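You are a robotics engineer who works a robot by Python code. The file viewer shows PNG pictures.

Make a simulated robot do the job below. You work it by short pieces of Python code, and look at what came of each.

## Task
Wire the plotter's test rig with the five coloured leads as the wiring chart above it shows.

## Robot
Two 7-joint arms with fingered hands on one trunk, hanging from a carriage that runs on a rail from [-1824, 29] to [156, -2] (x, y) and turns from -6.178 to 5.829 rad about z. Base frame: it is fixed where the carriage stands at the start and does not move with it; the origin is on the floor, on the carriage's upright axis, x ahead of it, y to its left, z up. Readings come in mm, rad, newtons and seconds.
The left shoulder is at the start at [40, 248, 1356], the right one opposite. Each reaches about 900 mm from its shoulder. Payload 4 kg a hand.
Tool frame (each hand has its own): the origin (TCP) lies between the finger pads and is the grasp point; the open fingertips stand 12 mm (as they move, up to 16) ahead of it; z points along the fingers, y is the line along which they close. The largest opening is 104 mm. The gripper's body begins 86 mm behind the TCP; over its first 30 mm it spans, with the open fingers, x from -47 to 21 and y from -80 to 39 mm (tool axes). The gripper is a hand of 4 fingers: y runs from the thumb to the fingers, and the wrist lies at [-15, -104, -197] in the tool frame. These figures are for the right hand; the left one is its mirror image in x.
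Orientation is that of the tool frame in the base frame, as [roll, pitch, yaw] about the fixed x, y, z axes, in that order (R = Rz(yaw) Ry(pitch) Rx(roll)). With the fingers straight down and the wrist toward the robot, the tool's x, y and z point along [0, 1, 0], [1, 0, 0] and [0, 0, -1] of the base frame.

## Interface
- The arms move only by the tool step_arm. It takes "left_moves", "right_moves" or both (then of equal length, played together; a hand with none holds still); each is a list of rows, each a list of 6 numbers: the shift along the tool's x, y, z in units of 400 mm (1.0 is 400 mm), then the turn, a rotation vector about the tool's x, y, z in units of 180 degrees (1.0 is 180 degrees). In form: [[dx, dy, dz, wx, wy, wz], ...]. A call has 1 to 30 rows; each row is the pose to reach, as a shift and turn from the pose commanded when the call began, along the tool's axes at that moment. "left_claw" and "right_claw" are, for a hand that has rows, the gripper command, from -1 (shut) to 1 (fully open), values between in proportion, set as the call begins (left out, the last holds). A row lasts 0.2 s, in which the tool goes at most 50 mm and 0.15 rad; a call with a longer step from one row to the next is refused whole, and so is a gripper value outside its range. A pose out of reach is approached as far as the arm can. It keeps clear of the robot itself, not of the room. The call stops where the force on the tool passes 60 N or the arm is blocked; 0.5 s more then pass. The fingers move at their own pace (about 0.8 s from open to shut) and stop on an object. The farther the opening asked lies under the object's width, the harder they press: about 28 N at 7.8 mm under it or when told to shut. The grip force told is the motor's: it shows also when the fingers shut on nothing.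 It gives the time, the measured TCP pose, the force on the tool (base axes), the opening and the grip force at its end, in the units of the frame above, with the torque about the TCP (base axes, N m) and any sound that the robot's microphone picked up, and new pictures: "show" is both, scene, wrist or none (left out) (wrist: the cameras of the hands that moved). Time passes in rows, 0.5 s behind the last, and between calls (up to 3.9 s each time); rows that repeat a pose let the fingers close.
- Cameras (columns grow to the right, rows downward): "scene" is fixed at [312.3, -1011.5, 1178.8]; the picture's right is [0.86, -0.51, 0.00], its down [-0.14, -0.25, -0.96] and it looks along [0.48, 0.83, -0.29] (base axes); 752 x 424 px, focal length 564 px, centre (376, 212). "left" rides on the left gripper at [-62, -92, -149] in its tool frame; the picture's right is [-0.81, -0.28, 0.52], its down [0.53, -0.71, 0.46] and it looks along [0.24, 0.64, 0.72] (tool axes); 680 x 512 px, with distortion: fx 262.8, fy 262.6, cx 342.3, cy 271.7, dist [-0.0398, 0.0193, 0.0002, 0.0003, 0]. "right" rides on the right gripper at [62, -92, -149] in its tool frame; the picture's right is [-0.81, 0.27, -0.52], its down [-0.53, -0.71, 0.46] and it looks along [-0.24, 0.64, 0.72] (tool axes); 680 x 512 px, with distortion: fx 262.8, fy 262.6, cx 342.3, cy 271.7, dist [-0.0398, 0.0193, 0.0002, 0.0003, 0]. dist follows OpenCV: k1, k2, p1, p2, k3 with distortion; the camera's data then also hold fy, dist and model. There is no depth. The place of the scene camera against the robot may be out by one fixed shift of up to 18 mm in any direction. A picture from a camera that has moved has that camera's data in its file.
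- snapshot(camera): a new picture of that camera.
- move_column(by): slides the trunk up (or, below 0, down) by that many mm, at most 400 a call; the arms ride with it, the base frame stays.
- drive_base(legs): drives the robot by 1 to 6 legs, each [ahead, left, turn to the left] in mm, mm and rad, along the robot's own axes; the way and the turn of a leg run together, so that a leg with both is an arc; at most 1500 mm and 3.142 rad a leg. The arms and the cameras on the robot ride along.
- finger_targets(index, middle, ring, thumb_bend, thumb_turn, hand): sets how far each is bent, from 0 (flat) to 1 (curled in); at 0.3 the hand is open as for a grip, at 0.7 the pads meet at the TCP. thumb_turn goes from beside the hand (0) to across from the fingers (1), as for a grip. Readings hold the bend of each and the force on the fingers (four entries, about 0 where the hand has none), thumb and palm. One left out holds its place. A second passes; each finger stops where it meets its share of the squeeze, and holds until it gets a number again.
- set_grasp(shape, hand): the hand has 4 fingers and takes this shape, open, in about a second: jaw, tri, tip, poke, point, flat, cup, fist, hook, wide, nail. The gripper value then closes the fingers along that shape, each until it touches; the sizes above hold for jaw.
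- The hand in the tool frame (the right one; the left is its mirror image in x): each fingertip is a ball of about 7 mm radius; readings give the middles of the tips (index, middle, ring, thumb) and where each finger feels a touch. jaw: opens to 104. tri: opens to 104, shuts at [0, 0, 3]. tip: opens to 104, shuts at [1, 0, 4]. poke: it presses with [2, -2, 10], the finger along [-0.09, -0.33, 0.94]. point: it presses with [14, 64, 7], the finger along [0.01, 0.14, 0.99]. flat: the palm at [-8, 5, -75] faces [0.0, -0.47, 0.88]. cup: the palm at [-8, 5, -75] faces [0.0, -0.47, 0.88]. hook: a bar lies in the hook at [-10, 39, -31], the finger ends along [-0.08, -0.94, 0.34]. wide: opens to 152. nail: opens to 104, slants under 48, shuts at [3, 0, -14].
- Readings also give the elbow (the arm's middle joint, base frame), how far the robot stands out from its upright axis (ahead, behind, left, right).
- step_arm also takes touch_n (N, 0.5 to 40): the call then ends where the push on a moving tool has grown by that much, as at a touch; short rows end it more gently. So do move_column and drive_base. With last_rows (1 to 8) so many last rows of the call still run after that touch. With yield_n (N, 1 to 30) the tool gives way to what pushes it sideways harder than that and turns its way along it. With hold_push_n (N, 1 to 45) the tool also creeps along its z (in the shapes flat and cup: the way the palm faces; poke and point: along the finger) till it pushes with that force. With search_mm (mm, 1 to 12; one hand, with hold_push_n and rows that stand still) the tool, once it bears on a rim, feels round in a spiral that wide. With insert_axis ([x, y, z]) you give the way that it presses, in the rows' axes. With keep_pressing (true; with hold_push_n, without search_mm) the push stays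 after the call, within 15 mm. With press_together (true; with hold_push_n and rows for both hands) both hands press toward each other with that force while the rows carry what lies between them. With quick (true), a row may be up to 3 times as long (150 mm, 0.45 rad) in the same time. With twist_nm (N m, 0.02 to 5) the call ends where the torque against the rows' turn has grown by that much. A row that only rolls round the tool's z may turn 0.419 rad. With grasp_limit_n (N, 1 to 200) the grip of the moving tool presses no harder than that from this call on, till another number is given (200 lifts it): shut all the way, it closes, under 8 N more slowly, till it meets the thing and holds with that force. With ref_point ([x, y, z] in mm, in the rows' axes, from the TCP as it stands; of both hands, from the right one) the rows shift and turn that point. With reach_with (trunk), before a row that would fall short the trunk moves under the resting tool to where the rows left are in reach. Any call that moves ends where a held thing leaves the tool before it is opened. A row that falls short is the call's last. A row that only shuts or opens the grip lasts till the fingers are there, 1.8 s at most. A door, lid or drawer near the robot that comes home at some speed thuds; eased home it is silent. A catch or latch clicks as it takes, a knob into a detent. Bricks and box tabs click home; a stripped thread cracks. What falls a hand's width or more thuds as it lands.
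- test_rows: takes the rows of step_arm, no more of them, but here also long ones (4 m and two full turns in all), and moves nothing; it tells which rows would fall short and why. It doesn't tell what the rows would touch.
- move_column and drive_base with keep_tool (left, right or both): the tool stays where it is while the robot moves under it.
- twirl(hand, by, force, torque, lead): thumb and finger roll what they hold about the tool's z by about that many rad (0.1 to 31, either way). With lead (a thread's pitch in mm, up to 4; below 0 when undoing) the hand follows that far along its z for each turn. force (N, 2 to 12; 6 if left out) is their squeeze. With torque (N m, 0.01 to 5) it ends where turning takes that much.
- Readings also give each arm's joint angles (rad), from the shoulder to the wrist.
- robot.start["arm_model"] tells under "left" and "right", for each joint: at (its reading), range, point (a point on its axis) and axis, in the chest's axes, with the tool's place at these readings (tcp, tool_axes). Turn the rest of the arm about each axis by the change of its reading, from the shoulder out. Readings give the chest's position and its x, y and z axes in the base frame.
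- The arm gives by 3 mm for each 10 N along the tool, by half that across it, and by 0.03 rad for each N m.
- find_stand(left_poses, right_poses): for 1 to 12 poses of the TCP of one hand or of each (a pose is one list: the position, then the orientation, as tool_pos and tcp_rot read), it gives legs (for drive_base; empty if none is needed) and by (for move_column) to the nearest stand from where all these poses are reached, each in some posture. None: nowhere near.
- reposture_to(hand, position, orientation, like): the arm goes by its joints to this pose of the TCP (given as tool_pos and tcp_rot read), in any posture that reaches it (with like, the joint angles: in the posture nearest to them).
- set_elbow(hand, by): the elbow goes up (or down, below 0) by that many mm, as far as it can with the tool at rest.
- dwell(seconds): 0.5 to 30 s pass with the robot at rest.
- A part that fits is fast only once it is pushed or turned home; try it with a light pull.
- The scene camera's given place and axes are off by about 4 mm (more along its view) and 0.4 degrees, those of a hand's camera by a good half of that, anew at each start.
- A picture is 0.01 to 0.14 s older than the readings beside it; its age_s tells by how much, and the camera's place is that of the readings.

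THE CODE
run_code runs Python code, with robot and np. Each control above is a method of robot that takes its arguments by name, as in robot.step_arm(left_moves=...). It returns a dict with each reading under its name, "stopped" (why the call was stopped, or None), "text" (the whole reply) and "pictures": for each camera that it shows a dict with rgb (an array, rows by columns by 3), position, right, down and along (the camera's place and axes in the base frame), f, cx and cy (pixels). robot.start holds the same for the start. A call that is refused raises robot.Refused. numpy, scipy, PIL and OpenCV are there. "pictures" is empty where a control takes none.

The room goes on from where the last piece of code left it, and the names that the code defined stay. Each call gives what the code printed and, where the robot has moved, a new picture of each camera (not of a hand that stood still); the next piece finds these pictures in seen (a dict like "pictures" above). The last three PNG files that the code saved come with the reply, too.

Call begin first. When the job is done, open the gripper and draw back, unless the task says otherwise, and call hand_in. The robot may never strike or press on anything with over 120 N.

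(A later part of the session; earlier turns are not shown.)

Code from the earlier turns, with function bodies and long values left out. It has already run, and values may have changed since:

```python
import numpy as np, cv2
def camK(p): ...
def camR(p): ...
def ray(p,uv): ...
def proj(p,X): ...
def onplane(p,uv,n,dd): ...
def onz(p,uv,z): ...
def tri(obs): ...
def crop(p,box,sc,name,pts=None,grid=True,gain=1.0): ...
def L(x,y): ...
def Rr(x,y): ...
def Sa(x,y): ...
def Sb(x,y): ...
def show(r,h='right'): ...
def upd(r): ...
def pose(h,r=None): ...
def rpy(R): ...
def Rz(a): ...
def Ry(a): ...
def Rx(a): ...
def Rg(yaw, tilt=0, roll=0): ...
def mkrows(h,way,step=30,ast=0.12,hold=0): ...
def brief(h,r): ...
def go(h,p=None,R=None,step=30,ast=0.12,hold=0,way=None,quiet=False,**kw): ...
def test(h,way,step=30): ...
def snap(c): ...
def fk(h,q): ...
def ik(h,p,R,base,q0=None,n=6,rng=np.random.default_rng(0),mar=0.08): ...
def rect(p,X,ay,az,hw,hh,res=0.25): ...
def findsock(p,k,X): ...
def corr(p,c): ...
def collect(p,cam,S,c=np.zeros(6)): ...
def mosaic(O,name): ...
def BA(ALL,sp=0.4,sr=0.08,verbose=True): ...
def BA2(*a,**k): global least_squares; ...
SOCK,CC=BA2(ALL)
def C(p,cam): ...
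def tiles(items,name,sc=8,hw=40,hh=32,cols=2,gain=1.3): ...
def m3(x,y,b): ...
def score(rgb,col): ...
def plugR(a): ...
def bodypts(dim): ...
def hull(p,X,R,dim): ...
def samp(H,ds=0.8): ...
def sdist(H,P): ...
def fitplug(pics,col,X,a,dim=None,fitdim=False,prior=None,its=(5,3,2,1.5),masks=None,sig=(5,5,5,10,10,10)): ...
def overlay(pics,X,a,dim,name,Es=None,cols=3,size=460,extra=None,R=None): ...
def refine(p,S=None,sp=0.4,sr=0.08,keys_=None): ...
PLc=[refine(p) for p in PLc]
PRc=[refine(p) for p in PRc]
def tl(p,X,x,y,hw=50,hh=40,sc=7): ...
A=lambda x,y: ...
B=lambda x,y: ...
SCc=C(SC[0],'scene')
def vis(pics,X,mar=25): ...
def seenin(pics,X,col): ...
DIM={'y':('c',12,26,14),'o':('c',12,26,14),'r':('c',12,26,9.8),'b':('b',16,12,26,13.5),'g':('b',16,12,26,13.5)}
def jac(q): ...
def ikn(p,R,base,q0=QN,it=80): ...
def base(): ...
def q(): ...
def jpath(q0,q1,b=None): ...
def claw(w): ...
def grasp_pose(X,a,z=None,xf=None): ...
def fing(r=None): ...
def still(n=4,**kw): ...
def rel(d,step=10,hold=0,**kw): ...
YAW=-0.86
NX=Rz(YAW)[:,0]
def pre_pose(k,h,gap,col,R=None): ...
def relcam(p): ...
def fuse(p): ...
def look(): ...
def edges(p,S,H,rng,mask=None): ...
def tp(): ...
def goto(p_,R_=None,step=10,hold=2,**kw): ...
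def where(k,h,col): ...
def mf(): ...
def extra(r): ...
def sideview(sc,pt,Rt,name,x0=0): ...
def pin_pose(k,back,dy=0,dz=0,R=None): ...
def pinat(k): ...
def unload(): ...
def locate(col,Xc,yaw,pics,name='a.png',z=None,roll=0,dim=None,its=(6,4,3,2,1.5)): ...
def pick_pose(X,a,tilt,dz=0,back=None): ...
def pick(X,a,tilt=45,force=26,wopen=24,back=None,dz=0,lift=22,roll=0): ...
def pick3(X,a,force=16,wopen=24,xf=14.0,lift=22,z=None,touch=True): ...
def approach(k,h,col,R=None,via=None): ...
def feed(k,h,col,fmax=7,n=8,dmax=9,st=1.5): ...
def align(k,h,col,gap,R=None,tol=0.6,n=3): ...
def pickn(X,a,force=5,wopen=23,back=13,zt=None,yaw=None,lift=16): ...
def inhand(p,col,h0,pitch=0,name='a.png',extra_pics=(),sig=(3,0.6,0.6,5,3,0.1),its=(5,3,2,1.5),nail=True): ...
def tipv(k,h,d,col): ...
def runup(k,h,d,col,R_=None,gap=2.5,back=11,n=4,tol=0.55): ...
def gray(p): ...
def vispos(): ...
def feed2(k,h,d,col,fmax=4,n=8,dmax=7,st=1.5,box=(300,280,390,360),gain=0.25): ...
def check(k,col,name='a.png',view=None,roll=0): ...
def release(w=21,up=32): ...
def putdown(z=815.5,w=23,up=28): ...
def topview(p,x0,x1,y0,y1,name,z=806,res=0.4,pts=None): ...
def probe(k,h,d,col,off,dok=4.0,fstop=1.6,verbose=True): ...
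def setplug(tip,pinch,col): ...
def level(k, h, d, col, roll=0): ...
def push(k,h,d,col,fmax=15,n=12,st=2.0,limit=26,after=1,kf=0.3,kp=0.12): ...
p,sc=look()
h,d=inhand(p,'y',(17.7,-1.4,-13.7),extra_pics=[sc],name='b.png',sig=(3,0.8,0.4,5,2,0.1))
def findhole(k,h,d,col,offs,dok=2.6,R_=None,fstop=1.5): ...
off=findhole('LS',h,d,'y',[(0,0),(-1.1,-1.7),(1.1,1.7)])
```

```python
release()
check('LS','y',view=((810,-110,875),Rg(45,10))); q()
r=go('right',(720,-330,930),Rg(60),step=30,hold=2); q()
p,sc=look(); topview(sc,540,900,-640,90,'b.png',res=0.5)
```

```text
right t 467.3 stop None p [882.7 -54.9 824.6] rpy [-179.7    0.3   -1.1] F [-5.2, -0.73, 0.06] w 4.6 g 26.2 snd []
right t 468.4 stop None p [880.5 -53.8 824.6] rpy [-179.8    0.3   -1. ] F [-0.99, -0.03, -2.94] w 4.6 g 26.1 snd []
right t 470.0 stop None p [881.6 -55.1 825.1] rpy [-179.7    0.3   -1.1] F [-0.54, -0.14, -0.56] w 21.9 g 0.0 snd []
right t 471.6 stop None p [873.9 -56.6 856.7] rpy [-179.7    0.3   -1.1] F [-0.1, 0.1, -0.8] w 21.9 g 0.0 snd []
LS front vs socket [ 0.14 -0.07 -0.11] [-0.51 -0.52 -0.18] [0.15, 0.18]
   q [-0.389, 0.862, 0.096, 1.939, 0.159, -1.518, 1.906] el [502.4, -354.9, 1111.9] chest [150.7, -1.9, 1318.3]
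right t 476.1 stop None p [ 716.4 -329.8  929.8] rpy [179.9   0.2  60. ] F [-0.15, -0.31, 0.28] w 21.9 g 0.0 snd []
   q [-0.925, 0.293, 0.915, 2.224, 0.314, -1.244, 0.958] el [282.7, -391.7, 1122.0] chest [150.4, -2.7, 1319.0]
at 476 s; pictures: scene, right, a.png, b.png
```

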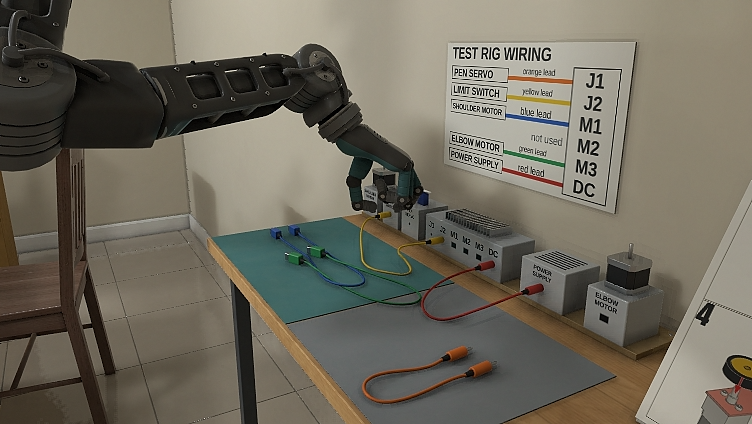

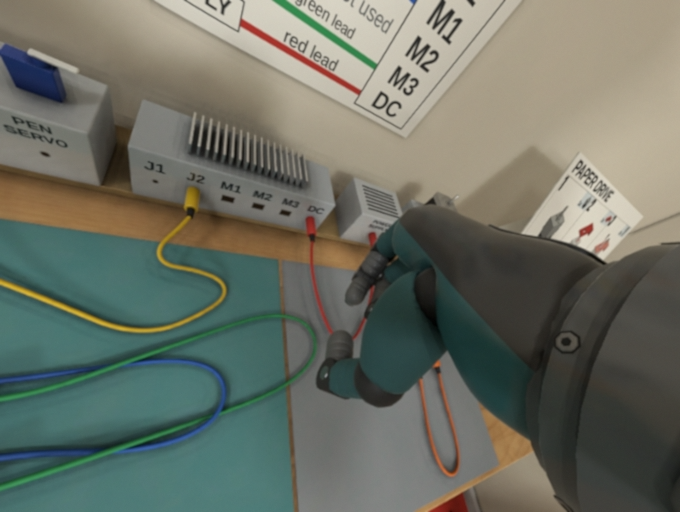

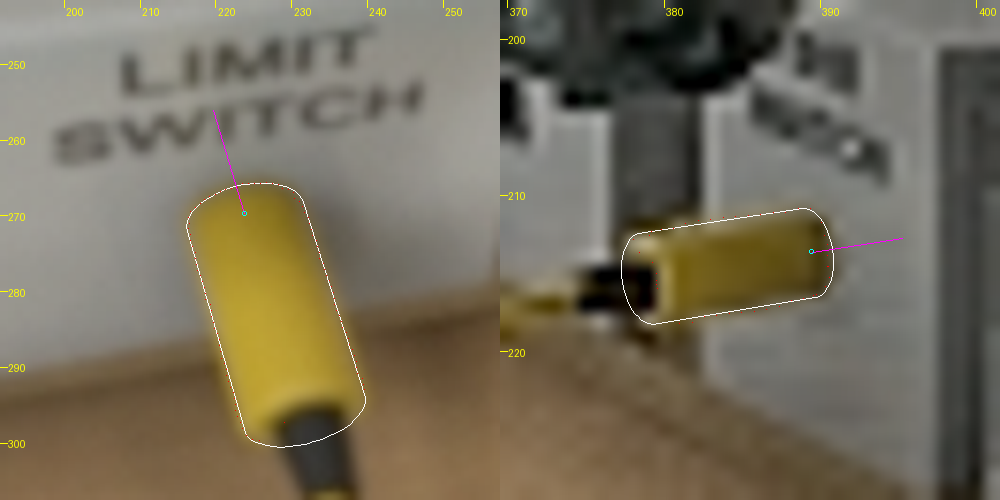

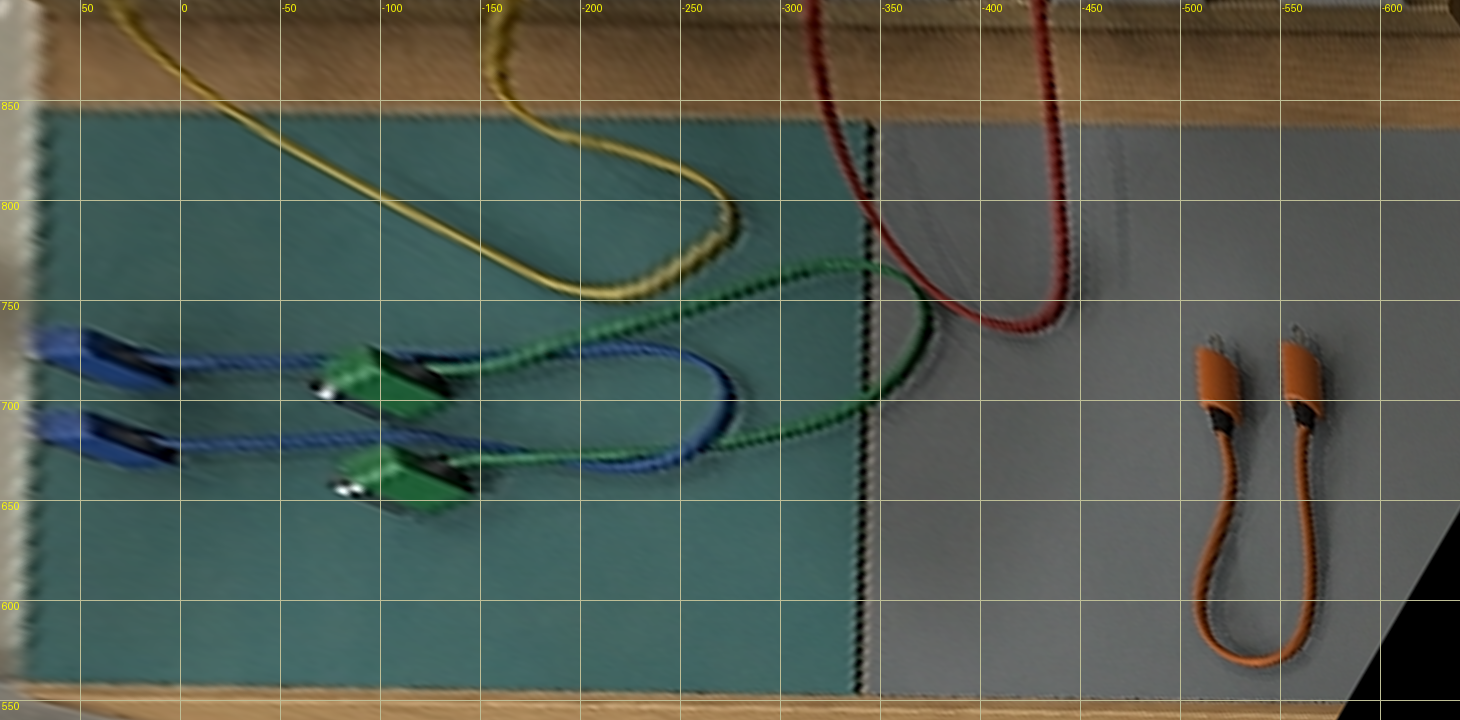

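```python
r=upd(robot.set_grasp(shape='tri',hand='right'))
r=go('right',(660,-535,855),Rg(5),step=30,hold=3,claw=claw(21)); q()
p,sc=look()
Xo1,ao1=locate('o',(702,-525),3,[p,sc],'a.png'); Xo2,ao2=locate('o',(702,-562),3,[p,sc],'b.png')
```

```text
right t 479.4 stop None p [ 661.9 -535.   855.2] rpy [-179.9   -0.3    4.8] F [-0.06, -0.32, 0.03] w 19.8 g 0.0 snd []
   q [-0.688, 0.208, 1.145, 1.747, 0.079, -1.415, 1.339] el [296.2, -343.5, 1069.5] chest [150.5, -2.8, 1318.9]
plug front [ 715.54 -523.95  810.  ] angles [ 3.49 -0.13 -0.01] [0.15, 0.14]
plug front [ 718.32 -564.74  809.99] angles [ 3.83 -0.12  0.02] [0.16, 0.1]
at 479 s; pictures: scene, right, a.png, b.png
```

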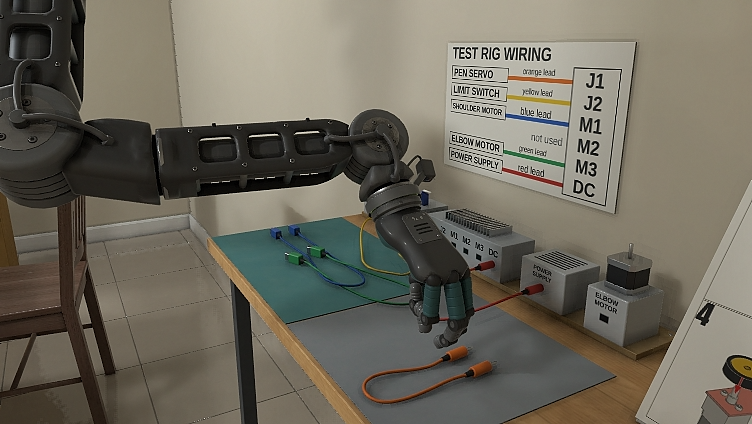

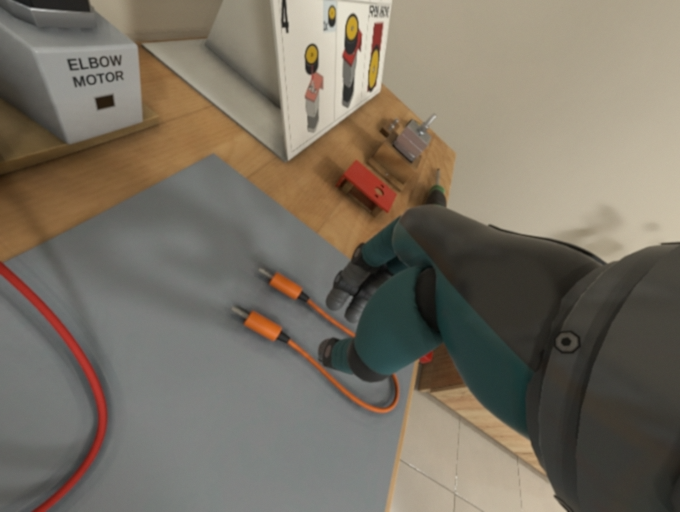

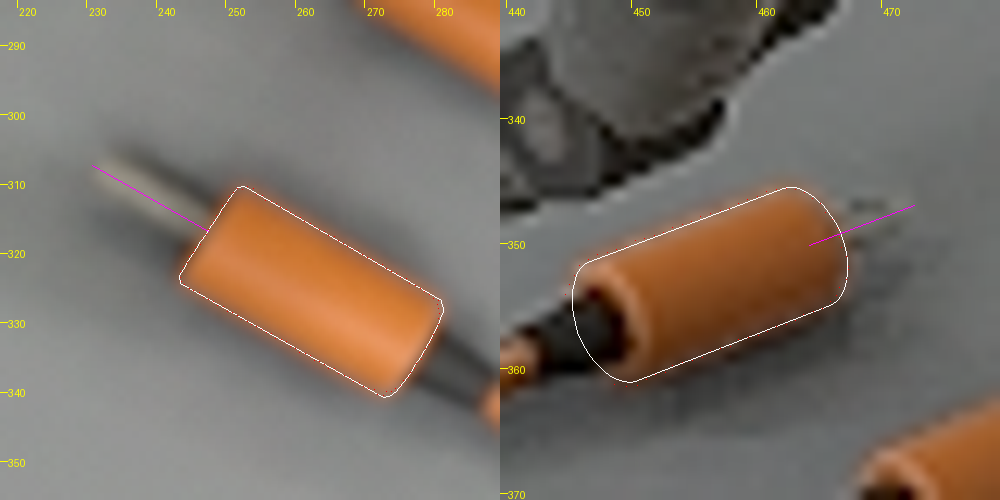

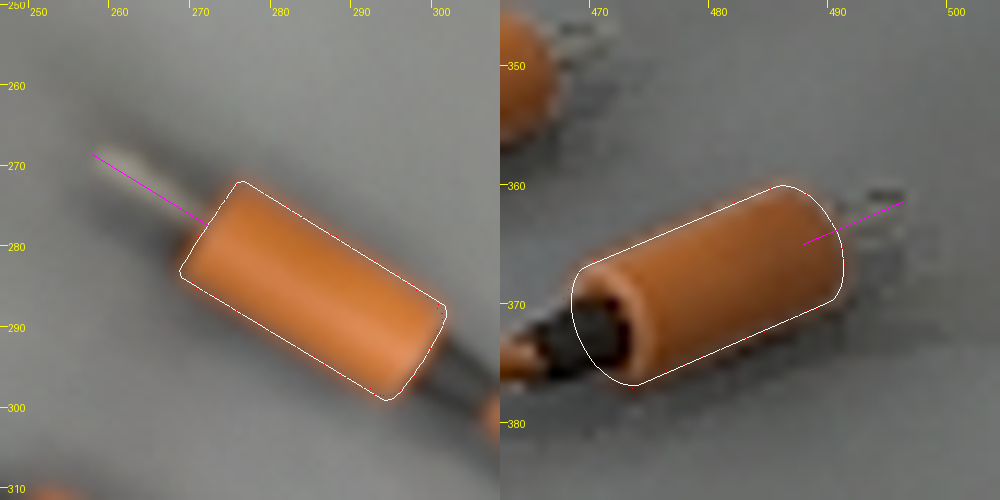

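```python
r=pick3(Xo1,ao1,force=6,wopen=21,xf=13.5,lift=14)
r=go('right',way=[((680,-440,830),Rg(40)),((636,-303,828),Rg(70))],step=14,ast=0.08); fing(); q()
putdown()
r=go('right',(655,-565,855),Rg(0),step=30,hold=1); q()
r=upd(robot.set_grasp(shape='nail',hand='right')); r=still(4,claw=claw(23))
p,sc=look(); topview(sc,540,900,-640,90,'b.png',res=0.5)
Xo2,ao2=locate('o',(703,-563),-5,[p,sc],'a.png')
```

```text
right t 481.6 stop None p [ 701.5 -526.7  820.2] rpy [179.8  -0.1   3.4] F [-0.11, 0.03, 0.15] w 19.9 g 0.0 snd []
   q [-0.586, 0.305, 1.059, 1.576, 0.009, -1.389, 1.412] el [338.6, -340.4, 1059.8] chest [150.5, -2.8, 1318.5]
right t 483.0 stop None p [ 703.2 -523.3  814. ] rpy [179.7  -0.1   3.4] F [-0.3, 0.6, 0.5] w 19.9 g 0.0 snd []
   tips [[7.8, 18.0, 3.4], [-9.0, 16.8, 4.0], [-24.8, -6.8, -56.3], [0.7, -18.2, 2.2]] ff [0.1, 0.0, 0.1, 0.0, 0.1, 0.0] Tq [0.01, 0.0, 0.04] [('right_touch', [[1.8, 4.7, -10.9], None, None, [4.1, -6.9, -13.9]])]
   at [ 703.26 -523.74  814.5 ] aim [ 702.07 -524.77  815.3 ]
right t 485.0 stop None p [ 703.2 -523.7  813.9] rpy [179.8  -0.1   3.4] F [-0.19, -0.01, 0.95] w 7.9 g 5.9 snd []
   tips [[8.8, 12.3, 4.0], [-8.8, 12.3, 2.7], [-25.2, -5.7, -63.6], [0.1, -11.0, 3.4]] ff [3.0, 2.2, 0.0, 0.1, 5.5, 0.0] Tq [0.0, 0.0, -0.01] [('right_touch', [[8.0, 7.5, 5.2], [-9.0, 6.8, 5.8], None, [-0.4, -5.0, 5.6]])]
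right t 486.1 stop None p [ 701.3 -524.8  827. ] rpy [179.8  -0.1   3.4] F [-0.02, -0.2, 0.07] w 7.9 g 6.0 snd []
   tips [[8.8, 12.3, 4.0], [-8.8, 12.3, 2.7], [-25.3, -4.6, -66.5], [0.1, -11.0, 3.4]] ff [2.8, 2.0, 0.0, 0.1, 5.0, 0.1] Tq [-0.02, -0.01, -0.04] [('right_touch', [[8.2, 6.6, 5.5], [-9.0, 7.2, 4.9], None, [0.3, -5.1, 5.2]])]
right t 490.4 stop None p [ 635.7 -301.4  829.6] rpy [179.8   0.1  69.8] F [-0.9, -0.1, 0.2] w 7.9 g 6.0 snd []
   tips [[8.8, 12.3, 4.0], [-8.8, 12.3, 2.7], [-25.3, -4.6, -66.5], [-0.4, -10.2, 3.5]] ff [2.7, 2.1, 0.0, 0.1, 4.7, 0.0] Tq [0.04, -0.02, 0.02] [('right_touch', [[7.7, 7.7, 4.6], [-9.6, 7.0, 5.2], None, [0.0, -5.3, 4.8]])]
   q [-1.018, 0.063, 0.679, 2.185, 0.113, -0.869, 0.881] el [202.3, -361.3, 1125.5] chest [150.7, -1.2, 1318.7]
right t 493.0 stop stopped in row 6 (right hand): the force on the tool changed by as much as was asked; the commanded pose now lies on the row's line, as far along as the tool got p [ 636.4 -303.5  814.7] rpy [179.9  -0.1  69.6] F [0.3, 1.0, 1.5] w 7.9 g 5.8 snd []
right t 494.8 stop None p [ 636.4 -303.4  814.5] rpy [179.9  -0.1  69.6] F [0.04, 0.24, 0.48] w 24.3 g 0.0 snd []
right t 495.9 stop None p [ 636.9 -302.2  843.3] rpy [179.9  -0.1  69.7] F [0.3, 0.2, -0.2] w 24.3 g 0.0 snd []
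right t 498.8 stop None p [ 655.1 -565.8  853.5] rpy [-179.7    0.1    0.3] F [0.4, 0.4, 0.4] w 24.3 g 0.0 snd []
   q [-0.684, 0.241, 1.187, 1.663, 0.091, -1.419, 1.354] el [304.1, -351.9, 1072.8] chest [150.3, -1.7, 1319.7]
right t 502.1 stop None p [ 655.2 -565.4  853.5] rpy [-179.7    0.1    0.4] F [0.07, 0.11, 0.13] w 22.4 g 0.1 snd []
plug front [ 715.07 -567.41  809.59] angles [-10.91   0.26  -0.  ] [1.05, 0.75]
at 502 s; pictures: scene, right, b.png, a.png
```

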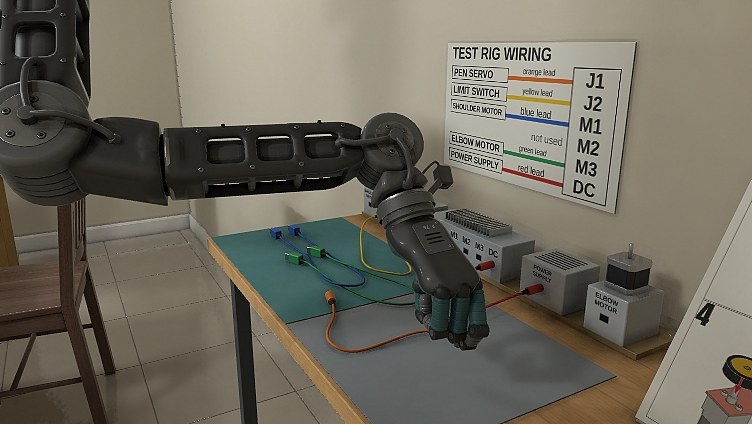

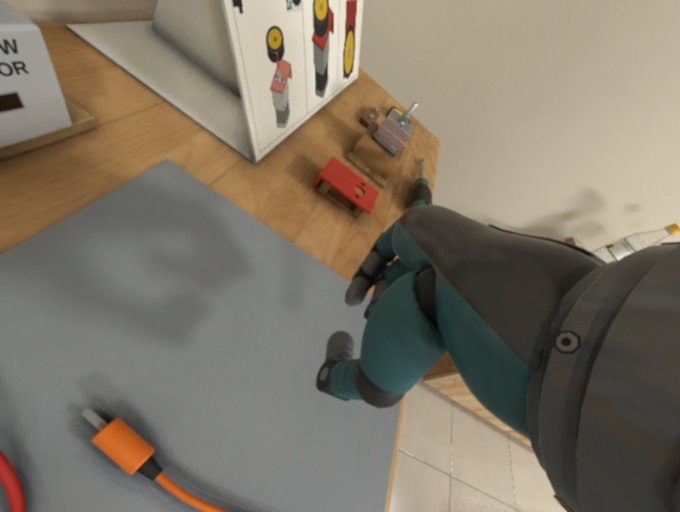

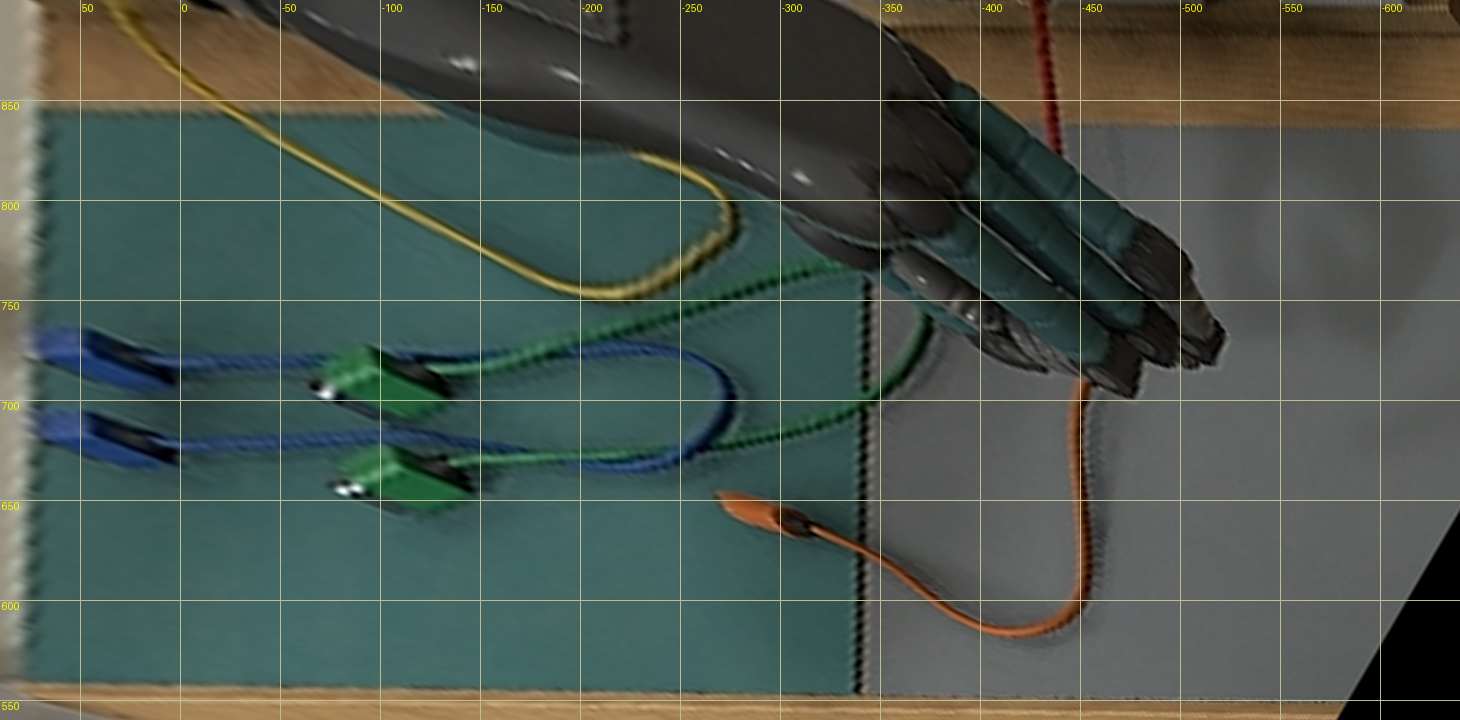

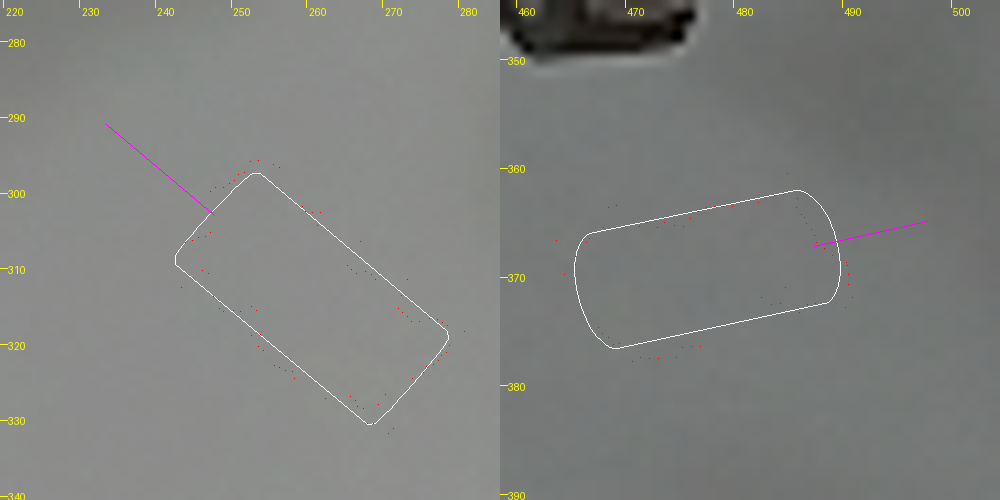

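```python
X0=onz(p,(122,446),809.8); print(X0, onz(p,(90,414),809.8))
r=go('right',(X0[0]-50,X0[1]-15,850),Rg(0),step=30,hold=2); q()
p,sc=look(); Xo2,ao2=locate('o',X0,-10,[p],'a.png'); topview(p,600,860,-600,-330,'b.png',res=0.3)
```

```text
[ 728.98 -465.76  809.8 ] [ 750.7  -472.82  809.8 ]
right t 503.3 stop None p [ 681.  -479.   848.7] rpy [179.7   0.2  -0.3] F [-0.5, 0.58, -0.01] w 22.4 g 0.1 snd []
   q [-0.606, 0.227, 1.035, 1.792, -0.024, -1.567, 1.487] el [316.1, -330.8, 1054.5] chest [150.8, -2.2, 1318.7]
plug front [ 740.58 -469.01  809.87] angles [-15.78   0.     0.  ] [0.15]
at 503 s; pictures: scene, right, a.png, b.png
```

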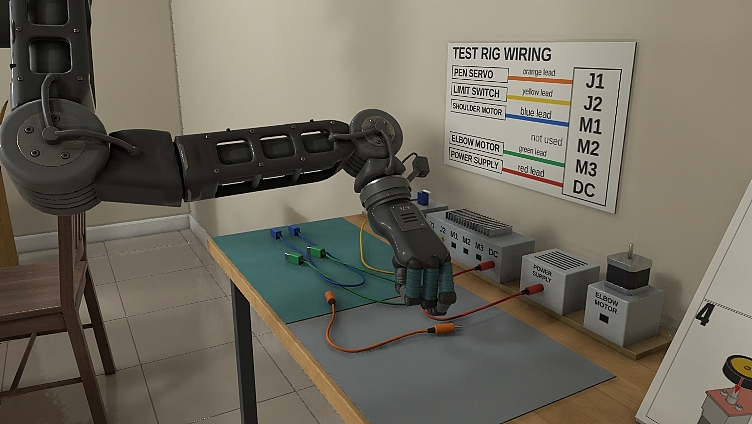

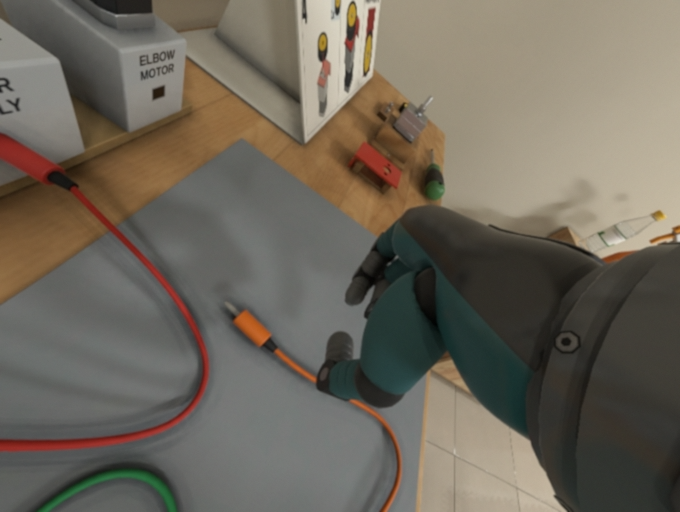

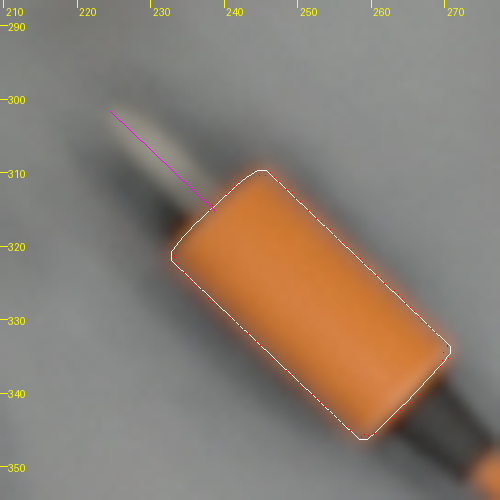

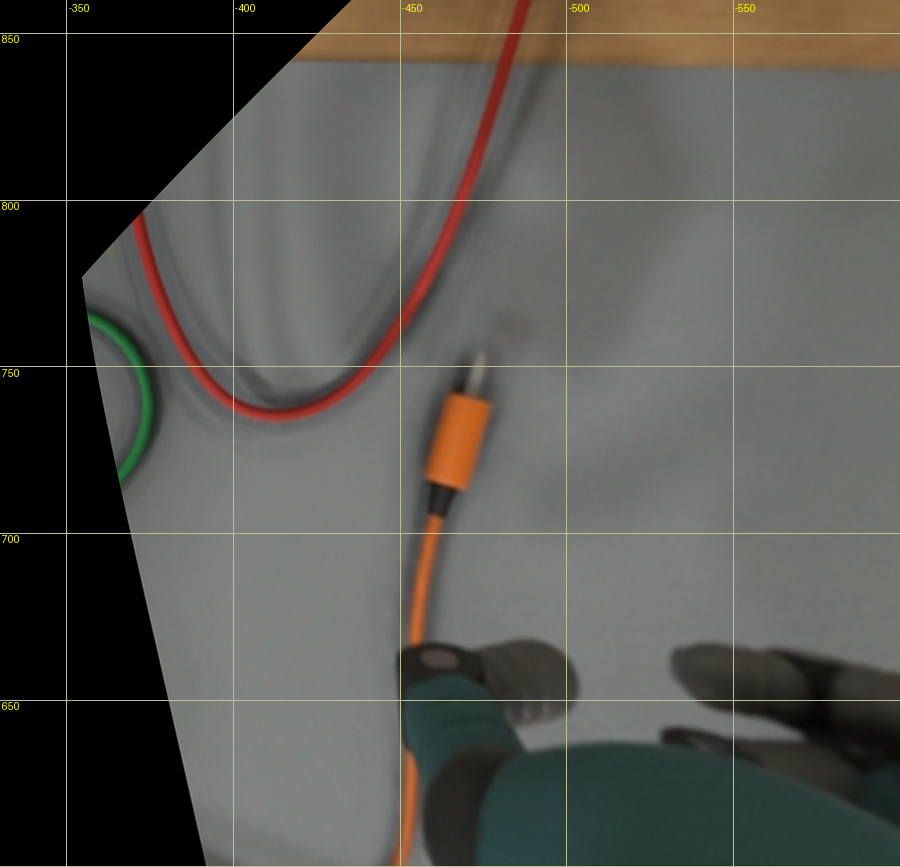

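```python
r=pickn(Xo2,ao2,back=15.5,force=6,lift=0)
p,sc=look(); h0,d0=inhand(p,'o',(19,-1.4,-13.7),name='a.png',sig=(3,1.0,0.3,8,0.3,0.1))
r=rel((0,0,45),step=7,hold=1); fing()
RJ=Rg(YAW,0,-22)
pj=SOCK['J1']-NX*30-RJ@(h0+[14,0,0])
print(test('right',[((760,-330,850),Rg(0)),(pj+[0,0,25],RJ),(pj,RJ),(pj+NX*46,RJ)]))
r=go('right',way=[((760,-330,850),Rg(0)),(pj+[-5,0,28],Rg(YAW,0,-12))],step=12,ast=0.08); fing(); q()
```

```text
right t 506.6 stop None p [ 722.3 -465.5  802.2] rpy [-179.8   -0.3  -15.8] F [0.28, 0.17, -0.48] w 22.4 g 0.1 snd []
   q [-0.365, 0.337, 0.974, 1.484, -0.148, -1.635, 1.702] el [388.0, -297.9, 1031.7] chest [150.9, -2.4, 1318.7]
right t 508.4 stop stopped in row 6 (right hand): the force on the tool changed by as much as was asked; the commanded pose now lies on the row's line, as far along as the tool got p [ 721.2 -466.8  794.9] rpy [-179.8   -0.3  -15.7] F [-0.4, 0.2, 2.1] w 22.5 g 0.0 snd []
   tips [[2.1, 17.7, -13.9], [-8.9, -3.9, -46.9], [-25.1, -6.8, -55.2], [3.2, -19.6, -15.3]] ff [1.5, 0.0, 0.0, 0.1, 0.0, 0.0] Tq [-0.05, -0.02, 0.03] [('right_touch', [[6.6, 14.2, -6.8], None, None, None])]
   at [ 721.41 -466.55  795.27] aim [ 722.12 -464.83  796.3 ]
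right t 511.6 stop None p [ 721.6 -466.8  794.8] rpy [-179.9   -0.4  -15.8] F [-1.86, -0.59, 3.23] w 8.0 g 6.2 snd []
   tips [[4.3, 11.0, -13.8], [-9.4, -3.9, -58.7], [-25.0, -3.9, -64.6], [3.0, -13.0, -15.4]] ff [7.7, 0.0, 0.1, 0.0, 5.0, 0.0] Tq [-0.07, -0.02, -0.01] [('right_touch', [[5.6, 8.2, -11.1], None, None, [2.2, -7.3, -14.7]])]
in tool [ 19.36   0.31 -13.77] dir deg y,z [ 3.97 -0.01] [0.24]
right t 513.4 stop None p [ 720.5 -467.3  837.6] rpy [-179.8   -0.3  -15.7] F [-0.1, 0.2, 0.2] w 7.7 g 5.8 snd []
   tips [[4.3, 11.0, -13.8], [-9.4, -3.9, -58.7], [-25.0, -3.9, -64.6], [3.4, -12.7, -14.6]] ff [4.5, 0.1, 0.0, 0.1, 4.6, 0.1] Tq [-0.02, -0.02, 0.05] [('right_touch', [[3.8, 5.4, -13.3], None, None, [1.6, -6.9, -15.2]])]
every row is in reach
right fingertips at the last pose, as now bent (base frame): [[883.0, -211.0, 841.0], [870.0, -182.0, 878.0], [854.0, -177.0, 883.0], [882.0, -189.0, 833.0]]
right t 518.7 stop None p [ 826.8 -205.4  853. ] rpy [167.9   0.1  -1. ] F [0.0, -0.1, -0.1] w 7.7 g 6.5 snd []
   tips [[3.4, 8.7, -14.4], [-8.9, -1.3, -58.8], [-26.2, -4.1, -65.4], [1.3, -12.8, -14.9]] ff [4.8, 0.0, 0.0, 0.1, 5.0, 0.0] Tq [-0.02, 0.0, -0.05] [('right_touch', [[4.3, 4.7, -13.7], None, None, [2.6, -7.4, -14.4]])]
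   q [0.072, 0.414, 0.326, 1.435, -0.454, -1.969, 1.836] el [492.0, -208.4, 1028.7] chest [150.7, -2.3, 1319.2]
at 519 s; pictures: scene, right, a.png
```

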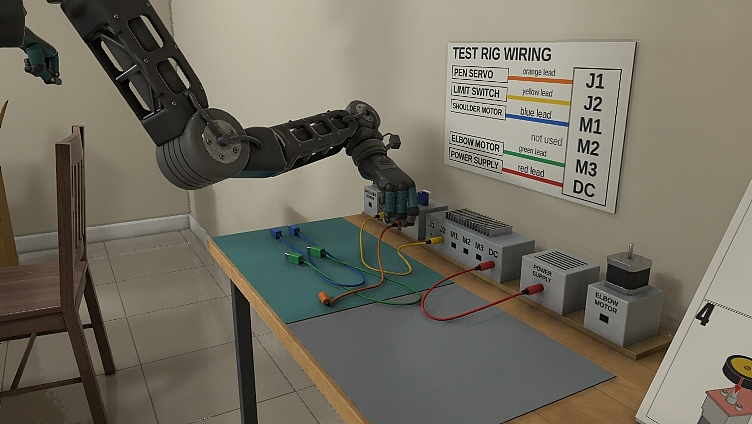

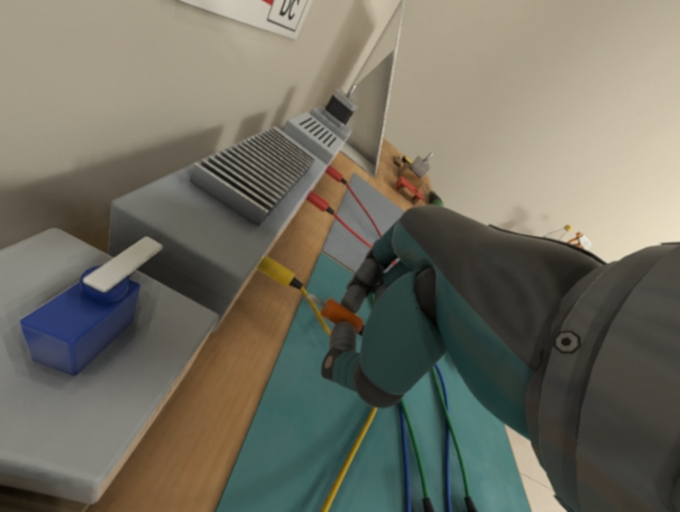

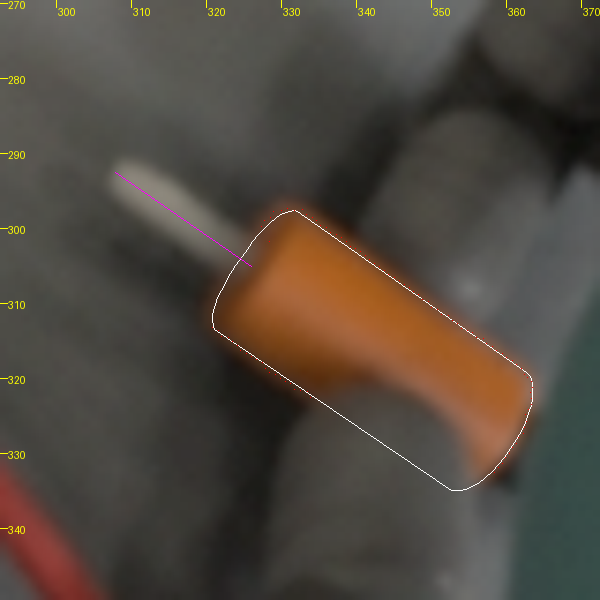

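```python
r=upd(robot.set_elbow(hand='right',by=70)); q()
r=goto(pj+[6,0,0],RJ,step=8); q(); fing()
p,sc=look(); h,d=inhand(p,'o',(19.3,-1.4,-13.7),extra_pics=[sc],name='b.png',sig=(3,0.8,0.4,5,2,0.1))
```

```text
q [0.794, -0.222, 1.426, 1.433, -1.681, -1.187, 1.421] el [488.2, 53.6, 1097.2] chest [150.7, -2.5, 1318.6]
right t 522.2 stop None p [ 838.3 -207.5  824. ] rpy [157.8  -0.2  -1. ] F [-0.01, 0.54, -0.35] w 7.6 g 6.0 snd []
   q [0.649, -0.131, 1.25, 1.187, -1.735, -1.311, 1.667] el [489.7, 11.2, 1065.8] chest [150.9, -2.3, 1318.2]
   tips [[3.4, 8.7, -14.4], [-8.9, -1.3, -58.8], [-26.2, -4.1, -65.4], [1.3, -12.8, -14.9]] ff [4.3, 0.0, 0.0, 0.0, 4.5, 0.0] Tq [0.0, -0.03, -0.01] [('right_touch', [[3.3, 5.0, -13.0], None, None, [3.7, -7.5, -14.4]])]
in tool [ 20.12  -1.27 -13.77] dir deg y,z [-0.4  -0.05] [0.22]
at 522 s; pictures: scene, right, b.png
```

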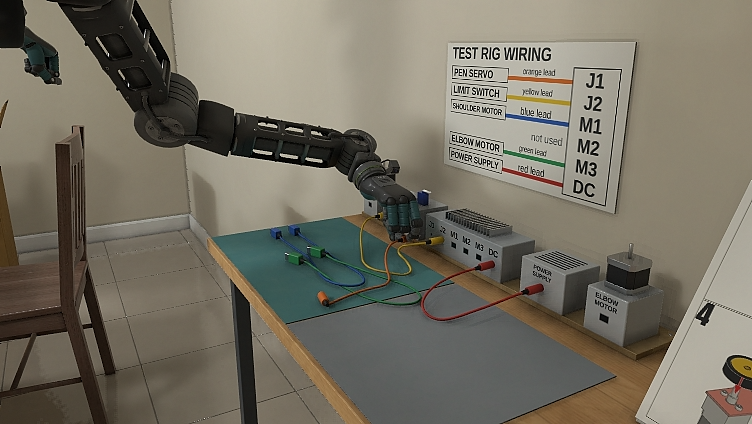

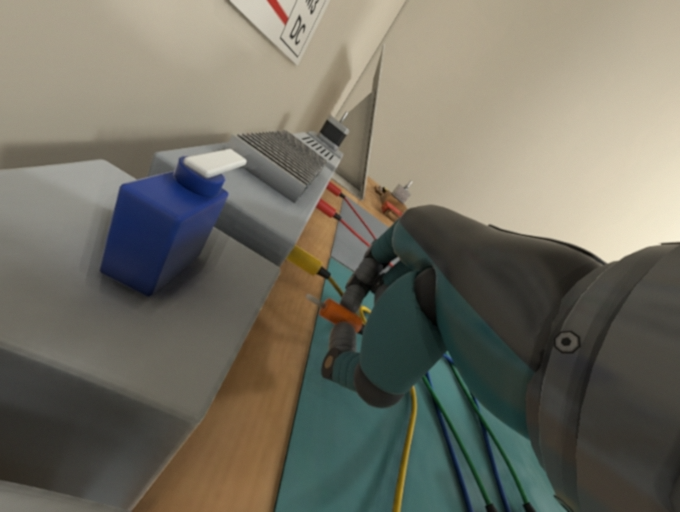

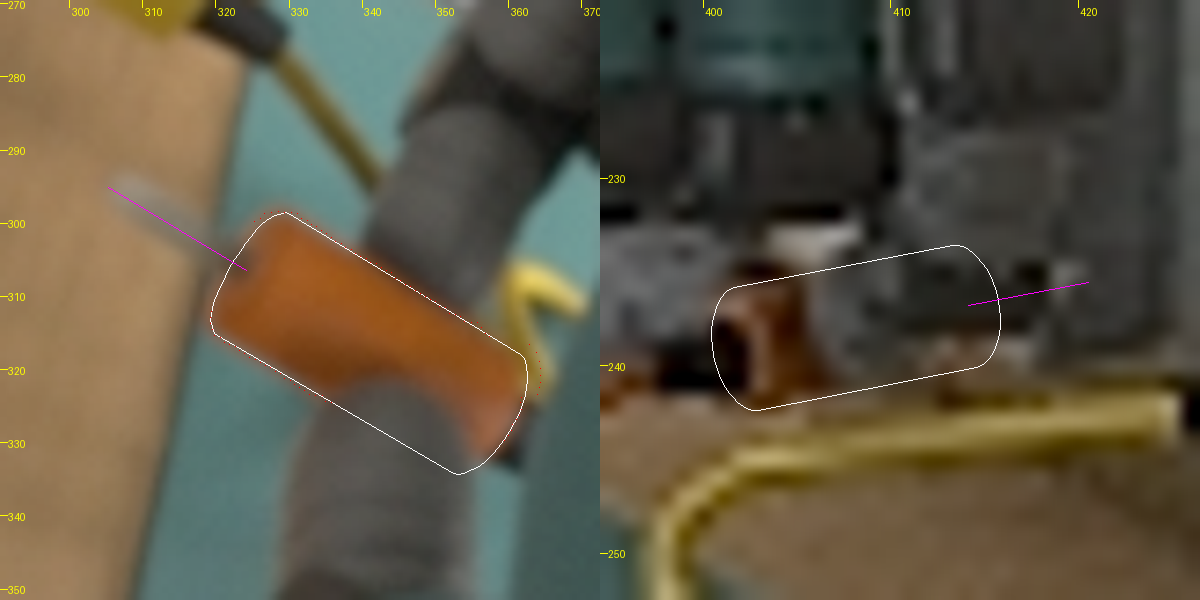

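```python
off=findhole('J1',h,d,'o',[(0,0),(1.6,1.0),(-1.6,-1.0)],R_=RJ); print(off); fing()
p,sc=look(); crop(p,(280,250,390,360),6,'a.png',gain=1.3); crop(sc,(370,150,460,260),8,'b.png',gain=1.4)
```

```text
probe [0. 0.] -> depth 5.12 lat [-0.17 -0.31] F [-2.82  0.16 -0.21] g 6.4
(0, 0)
   tips [[3.4, 8.7, -14.4], [-8.9, -1.3, -58.8], [-26.2, -4.1, -65.4], [2.8, -12.6, -15.1]] ff [4.7, 0.0, 0.1, 0.1, 4.7, 0.1] Tq [0.01, -0.03, 0.05] [('right_touch', [[3.5, 3.5, -12.8], None, None, [1.9, -7.8, -14.1]])]
at 531 s; pictures: scene, right, a.png, b.png
```

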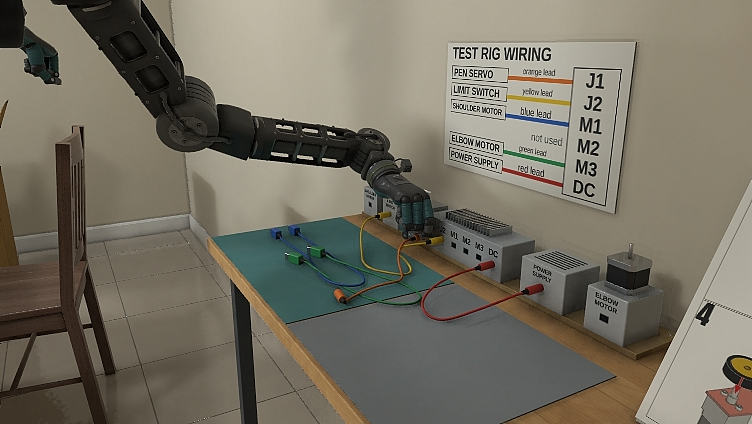

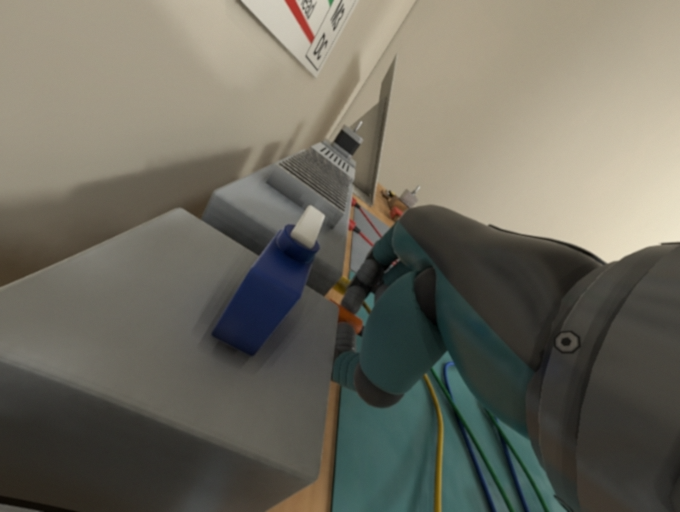

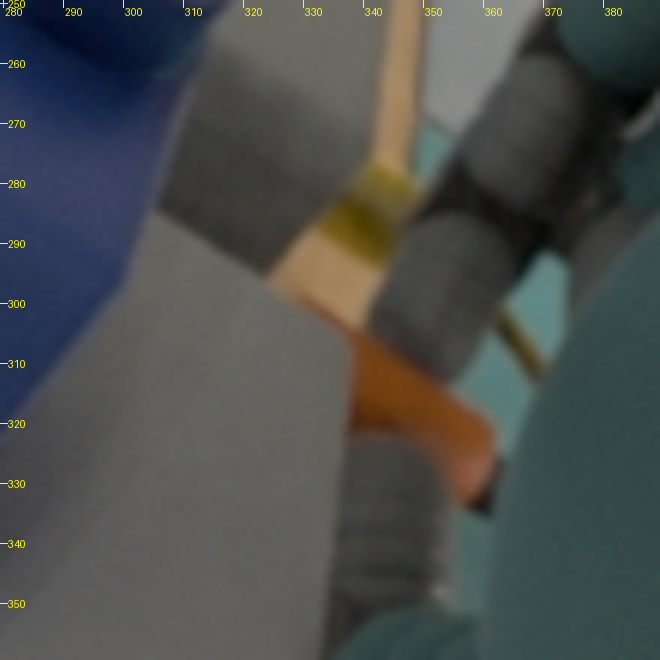

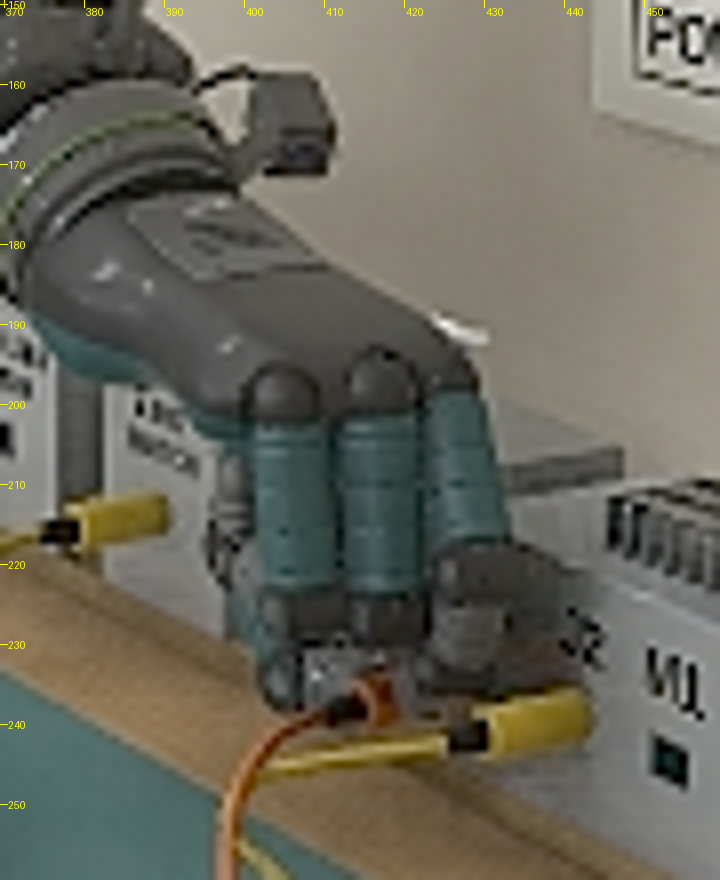

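```python
push('J1',h,d,'o',fmax=6,n=2,limit=14,st=1.5)
ok=push('J1',h,d,'o',fmax=16,n=12,limit=26); fing(); q()
```

```text
0 tip [ 5.43 -3.83 -0.53] F [-3.91 -1.59  0.38] w 5.9 g 14.1 None None [11.5, 7.8, -12.8] [4.4, -12.1, -15.3]
1 tip [ 9.32 -0.32  0.02] F [-4.3  -0.71  0.79] w 4.9 g 14.3 None None [4.6, 8.1, -13.7] [3.6, -13.3, -14.5]
0 tip [ 9.72  0.52 -0.57] F [-4.32  0.55  0.14] w 5.1 g 25.7 None None [4.6, 8.1, -13.7] [3.2, -11.9, -15.3]
1 tip [ 9.69  0.52 -1.02] F [-6.4   0.92  0.96] w 5.1 g 26.0 None None [4.6, 8.1, -13.7] [3.2, -11.9, -15.3]
2 tip [ 9.91  0.23 -0.95] F [-8.91  0.31  1.67] w 5.1 g 26.4 None None [4.6, 8.1, -13.7] [3.2, -11.9, -15.3]
3 tip [12.07  0.19 -0.66] F [-10.34   0.39   1.3 ] w 4.9 g 26.1 None None [4.6, 8.1, -13.7] [2.0, -12.0, -14.6]
4 tip [13.14  0.45  0.72] F [-11.87   0.42   0.79] w 4.9 g 25.8 None None [4.6, 8.1, -13.7] [2.0, -12.0, -14.6]
5 tip [16.16 -0.09  0.92] F [-9.07 -0.82 -0.04] w 4.9 g 25.7 None snap [4.6, 8.1, -13.7] [2.0, -12.0, -14.6]
6 tip [17.25  1.17 -0.22] F [-11.8   -0.87   1.54] w 4.9 g 25.9 None None [4.6, 8.1, -13.7] [2.0, -12.0, -14.6]
   tips [[4.6, 8.1, -13.7], [-8.9, -1.3, -58.8], [-26.3, -3.3, -65.4], [2.0, -12.0, -14.6]] ff [24.2, 0.0, 0.1, 0.1, 22.7, 0.0] Tq [0.02, -0.14, 0.02] [('right_touch', [[3.3, 3.8, -12.0], None, None, [1.6, -7.6, -13.7]])]
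   q [0.634, 0.047, 1.086, 0.969, -1.588, -1.419, 1.712] el [530.2, -30.1, 1066.3] chest [149.2, -2.4, 1319.0]
at 541 s; pictures: scene, right
```

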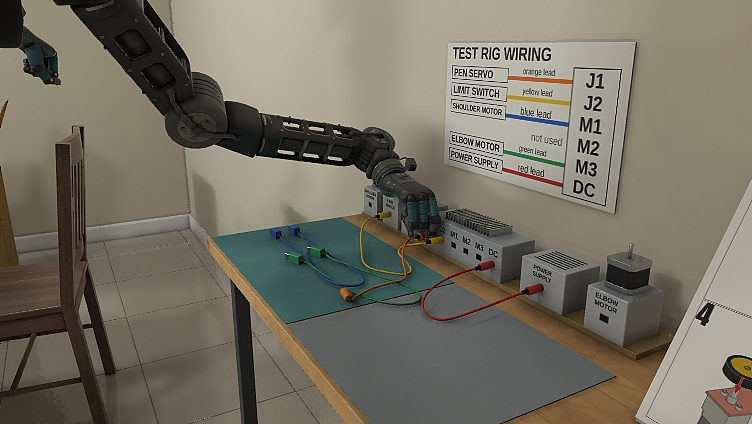

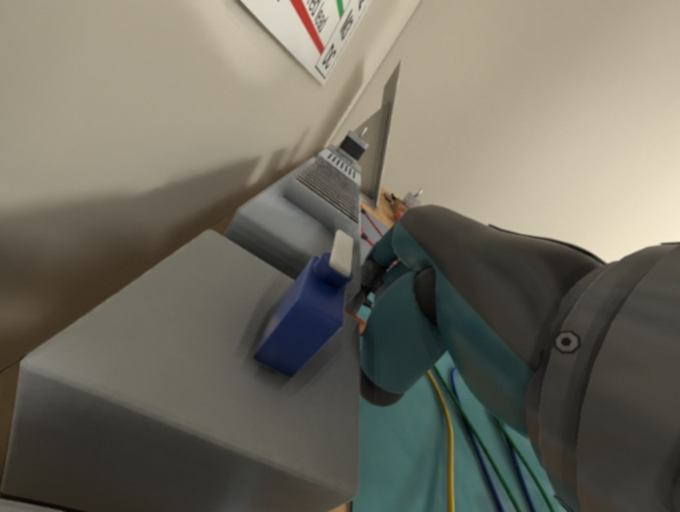

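```python
def release(w=21,up=32):
    unload(); r=still(4,claw=claw(w)); p0,R0=pose('right'); u=-R0[:,2]; u=u-NX*(u@NX); u/=np.linalg.norm(u)
    r=go('right',way=[(p0-NX*3+u*12,None),(p0-NX*10+u*18+[0,0,up-16],None)],step=6)
release()
check('J1','o',view=((800,-240,880),Rg(35,10))); q()
r=go('right',(690,-290,900),Rg(60),step=30,hold=2); q()
p,sc=look(); topview(sc,540,900,-640,90,'b.png',res=0.5)
```

```text
right t 542.5 stop None p [ 876.  -209.3  825.2] rpy [158.1   0.2  -0.7] F [-3.43, -0.96, -1.56] w 5.1 g 25.7 snd []
right t 544.1 stop None p [ 877.8 -209.8  826.4] rpy [158.    0.3  -0.7] F [-1.47, -0.56, -0.18] w 22.3 g 0.1 snd []
right t 545.9 stop None p [ 868.9 -202.2  859. ] rpy [158.    0.2  -0.7] F [0.3, -1.0, -0.1] w 22.3 g 0.1 snd []
J1 front vs socket [ 1.02 -0.8  -2.38] [ -3.19 -10.32   0.14] [0.2, 0.69]
   q [-0.065, -0.066, 0.904, 1.976, -0.379, -1.34, 0.908] el [359.3, -149.7, 995.3] chest [150.6, -1.5, 1319.6]
right t 549.9 stop None p [ 688.2 -290.1  902.2] rpy [-179.8    0.1   59.9] F [-0.2, 0.25, 0.02] w 22.3 g 0.1 snd []
   q [-0.757, 0.073, 0.829, 2.281, 0.119, -1.271, 0.824] el [247.4, -324.3, 1069.9] chest [150.7, -1.2, 1319.1]
at 550 s; pictures: scene, right, a.png, b.png
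```

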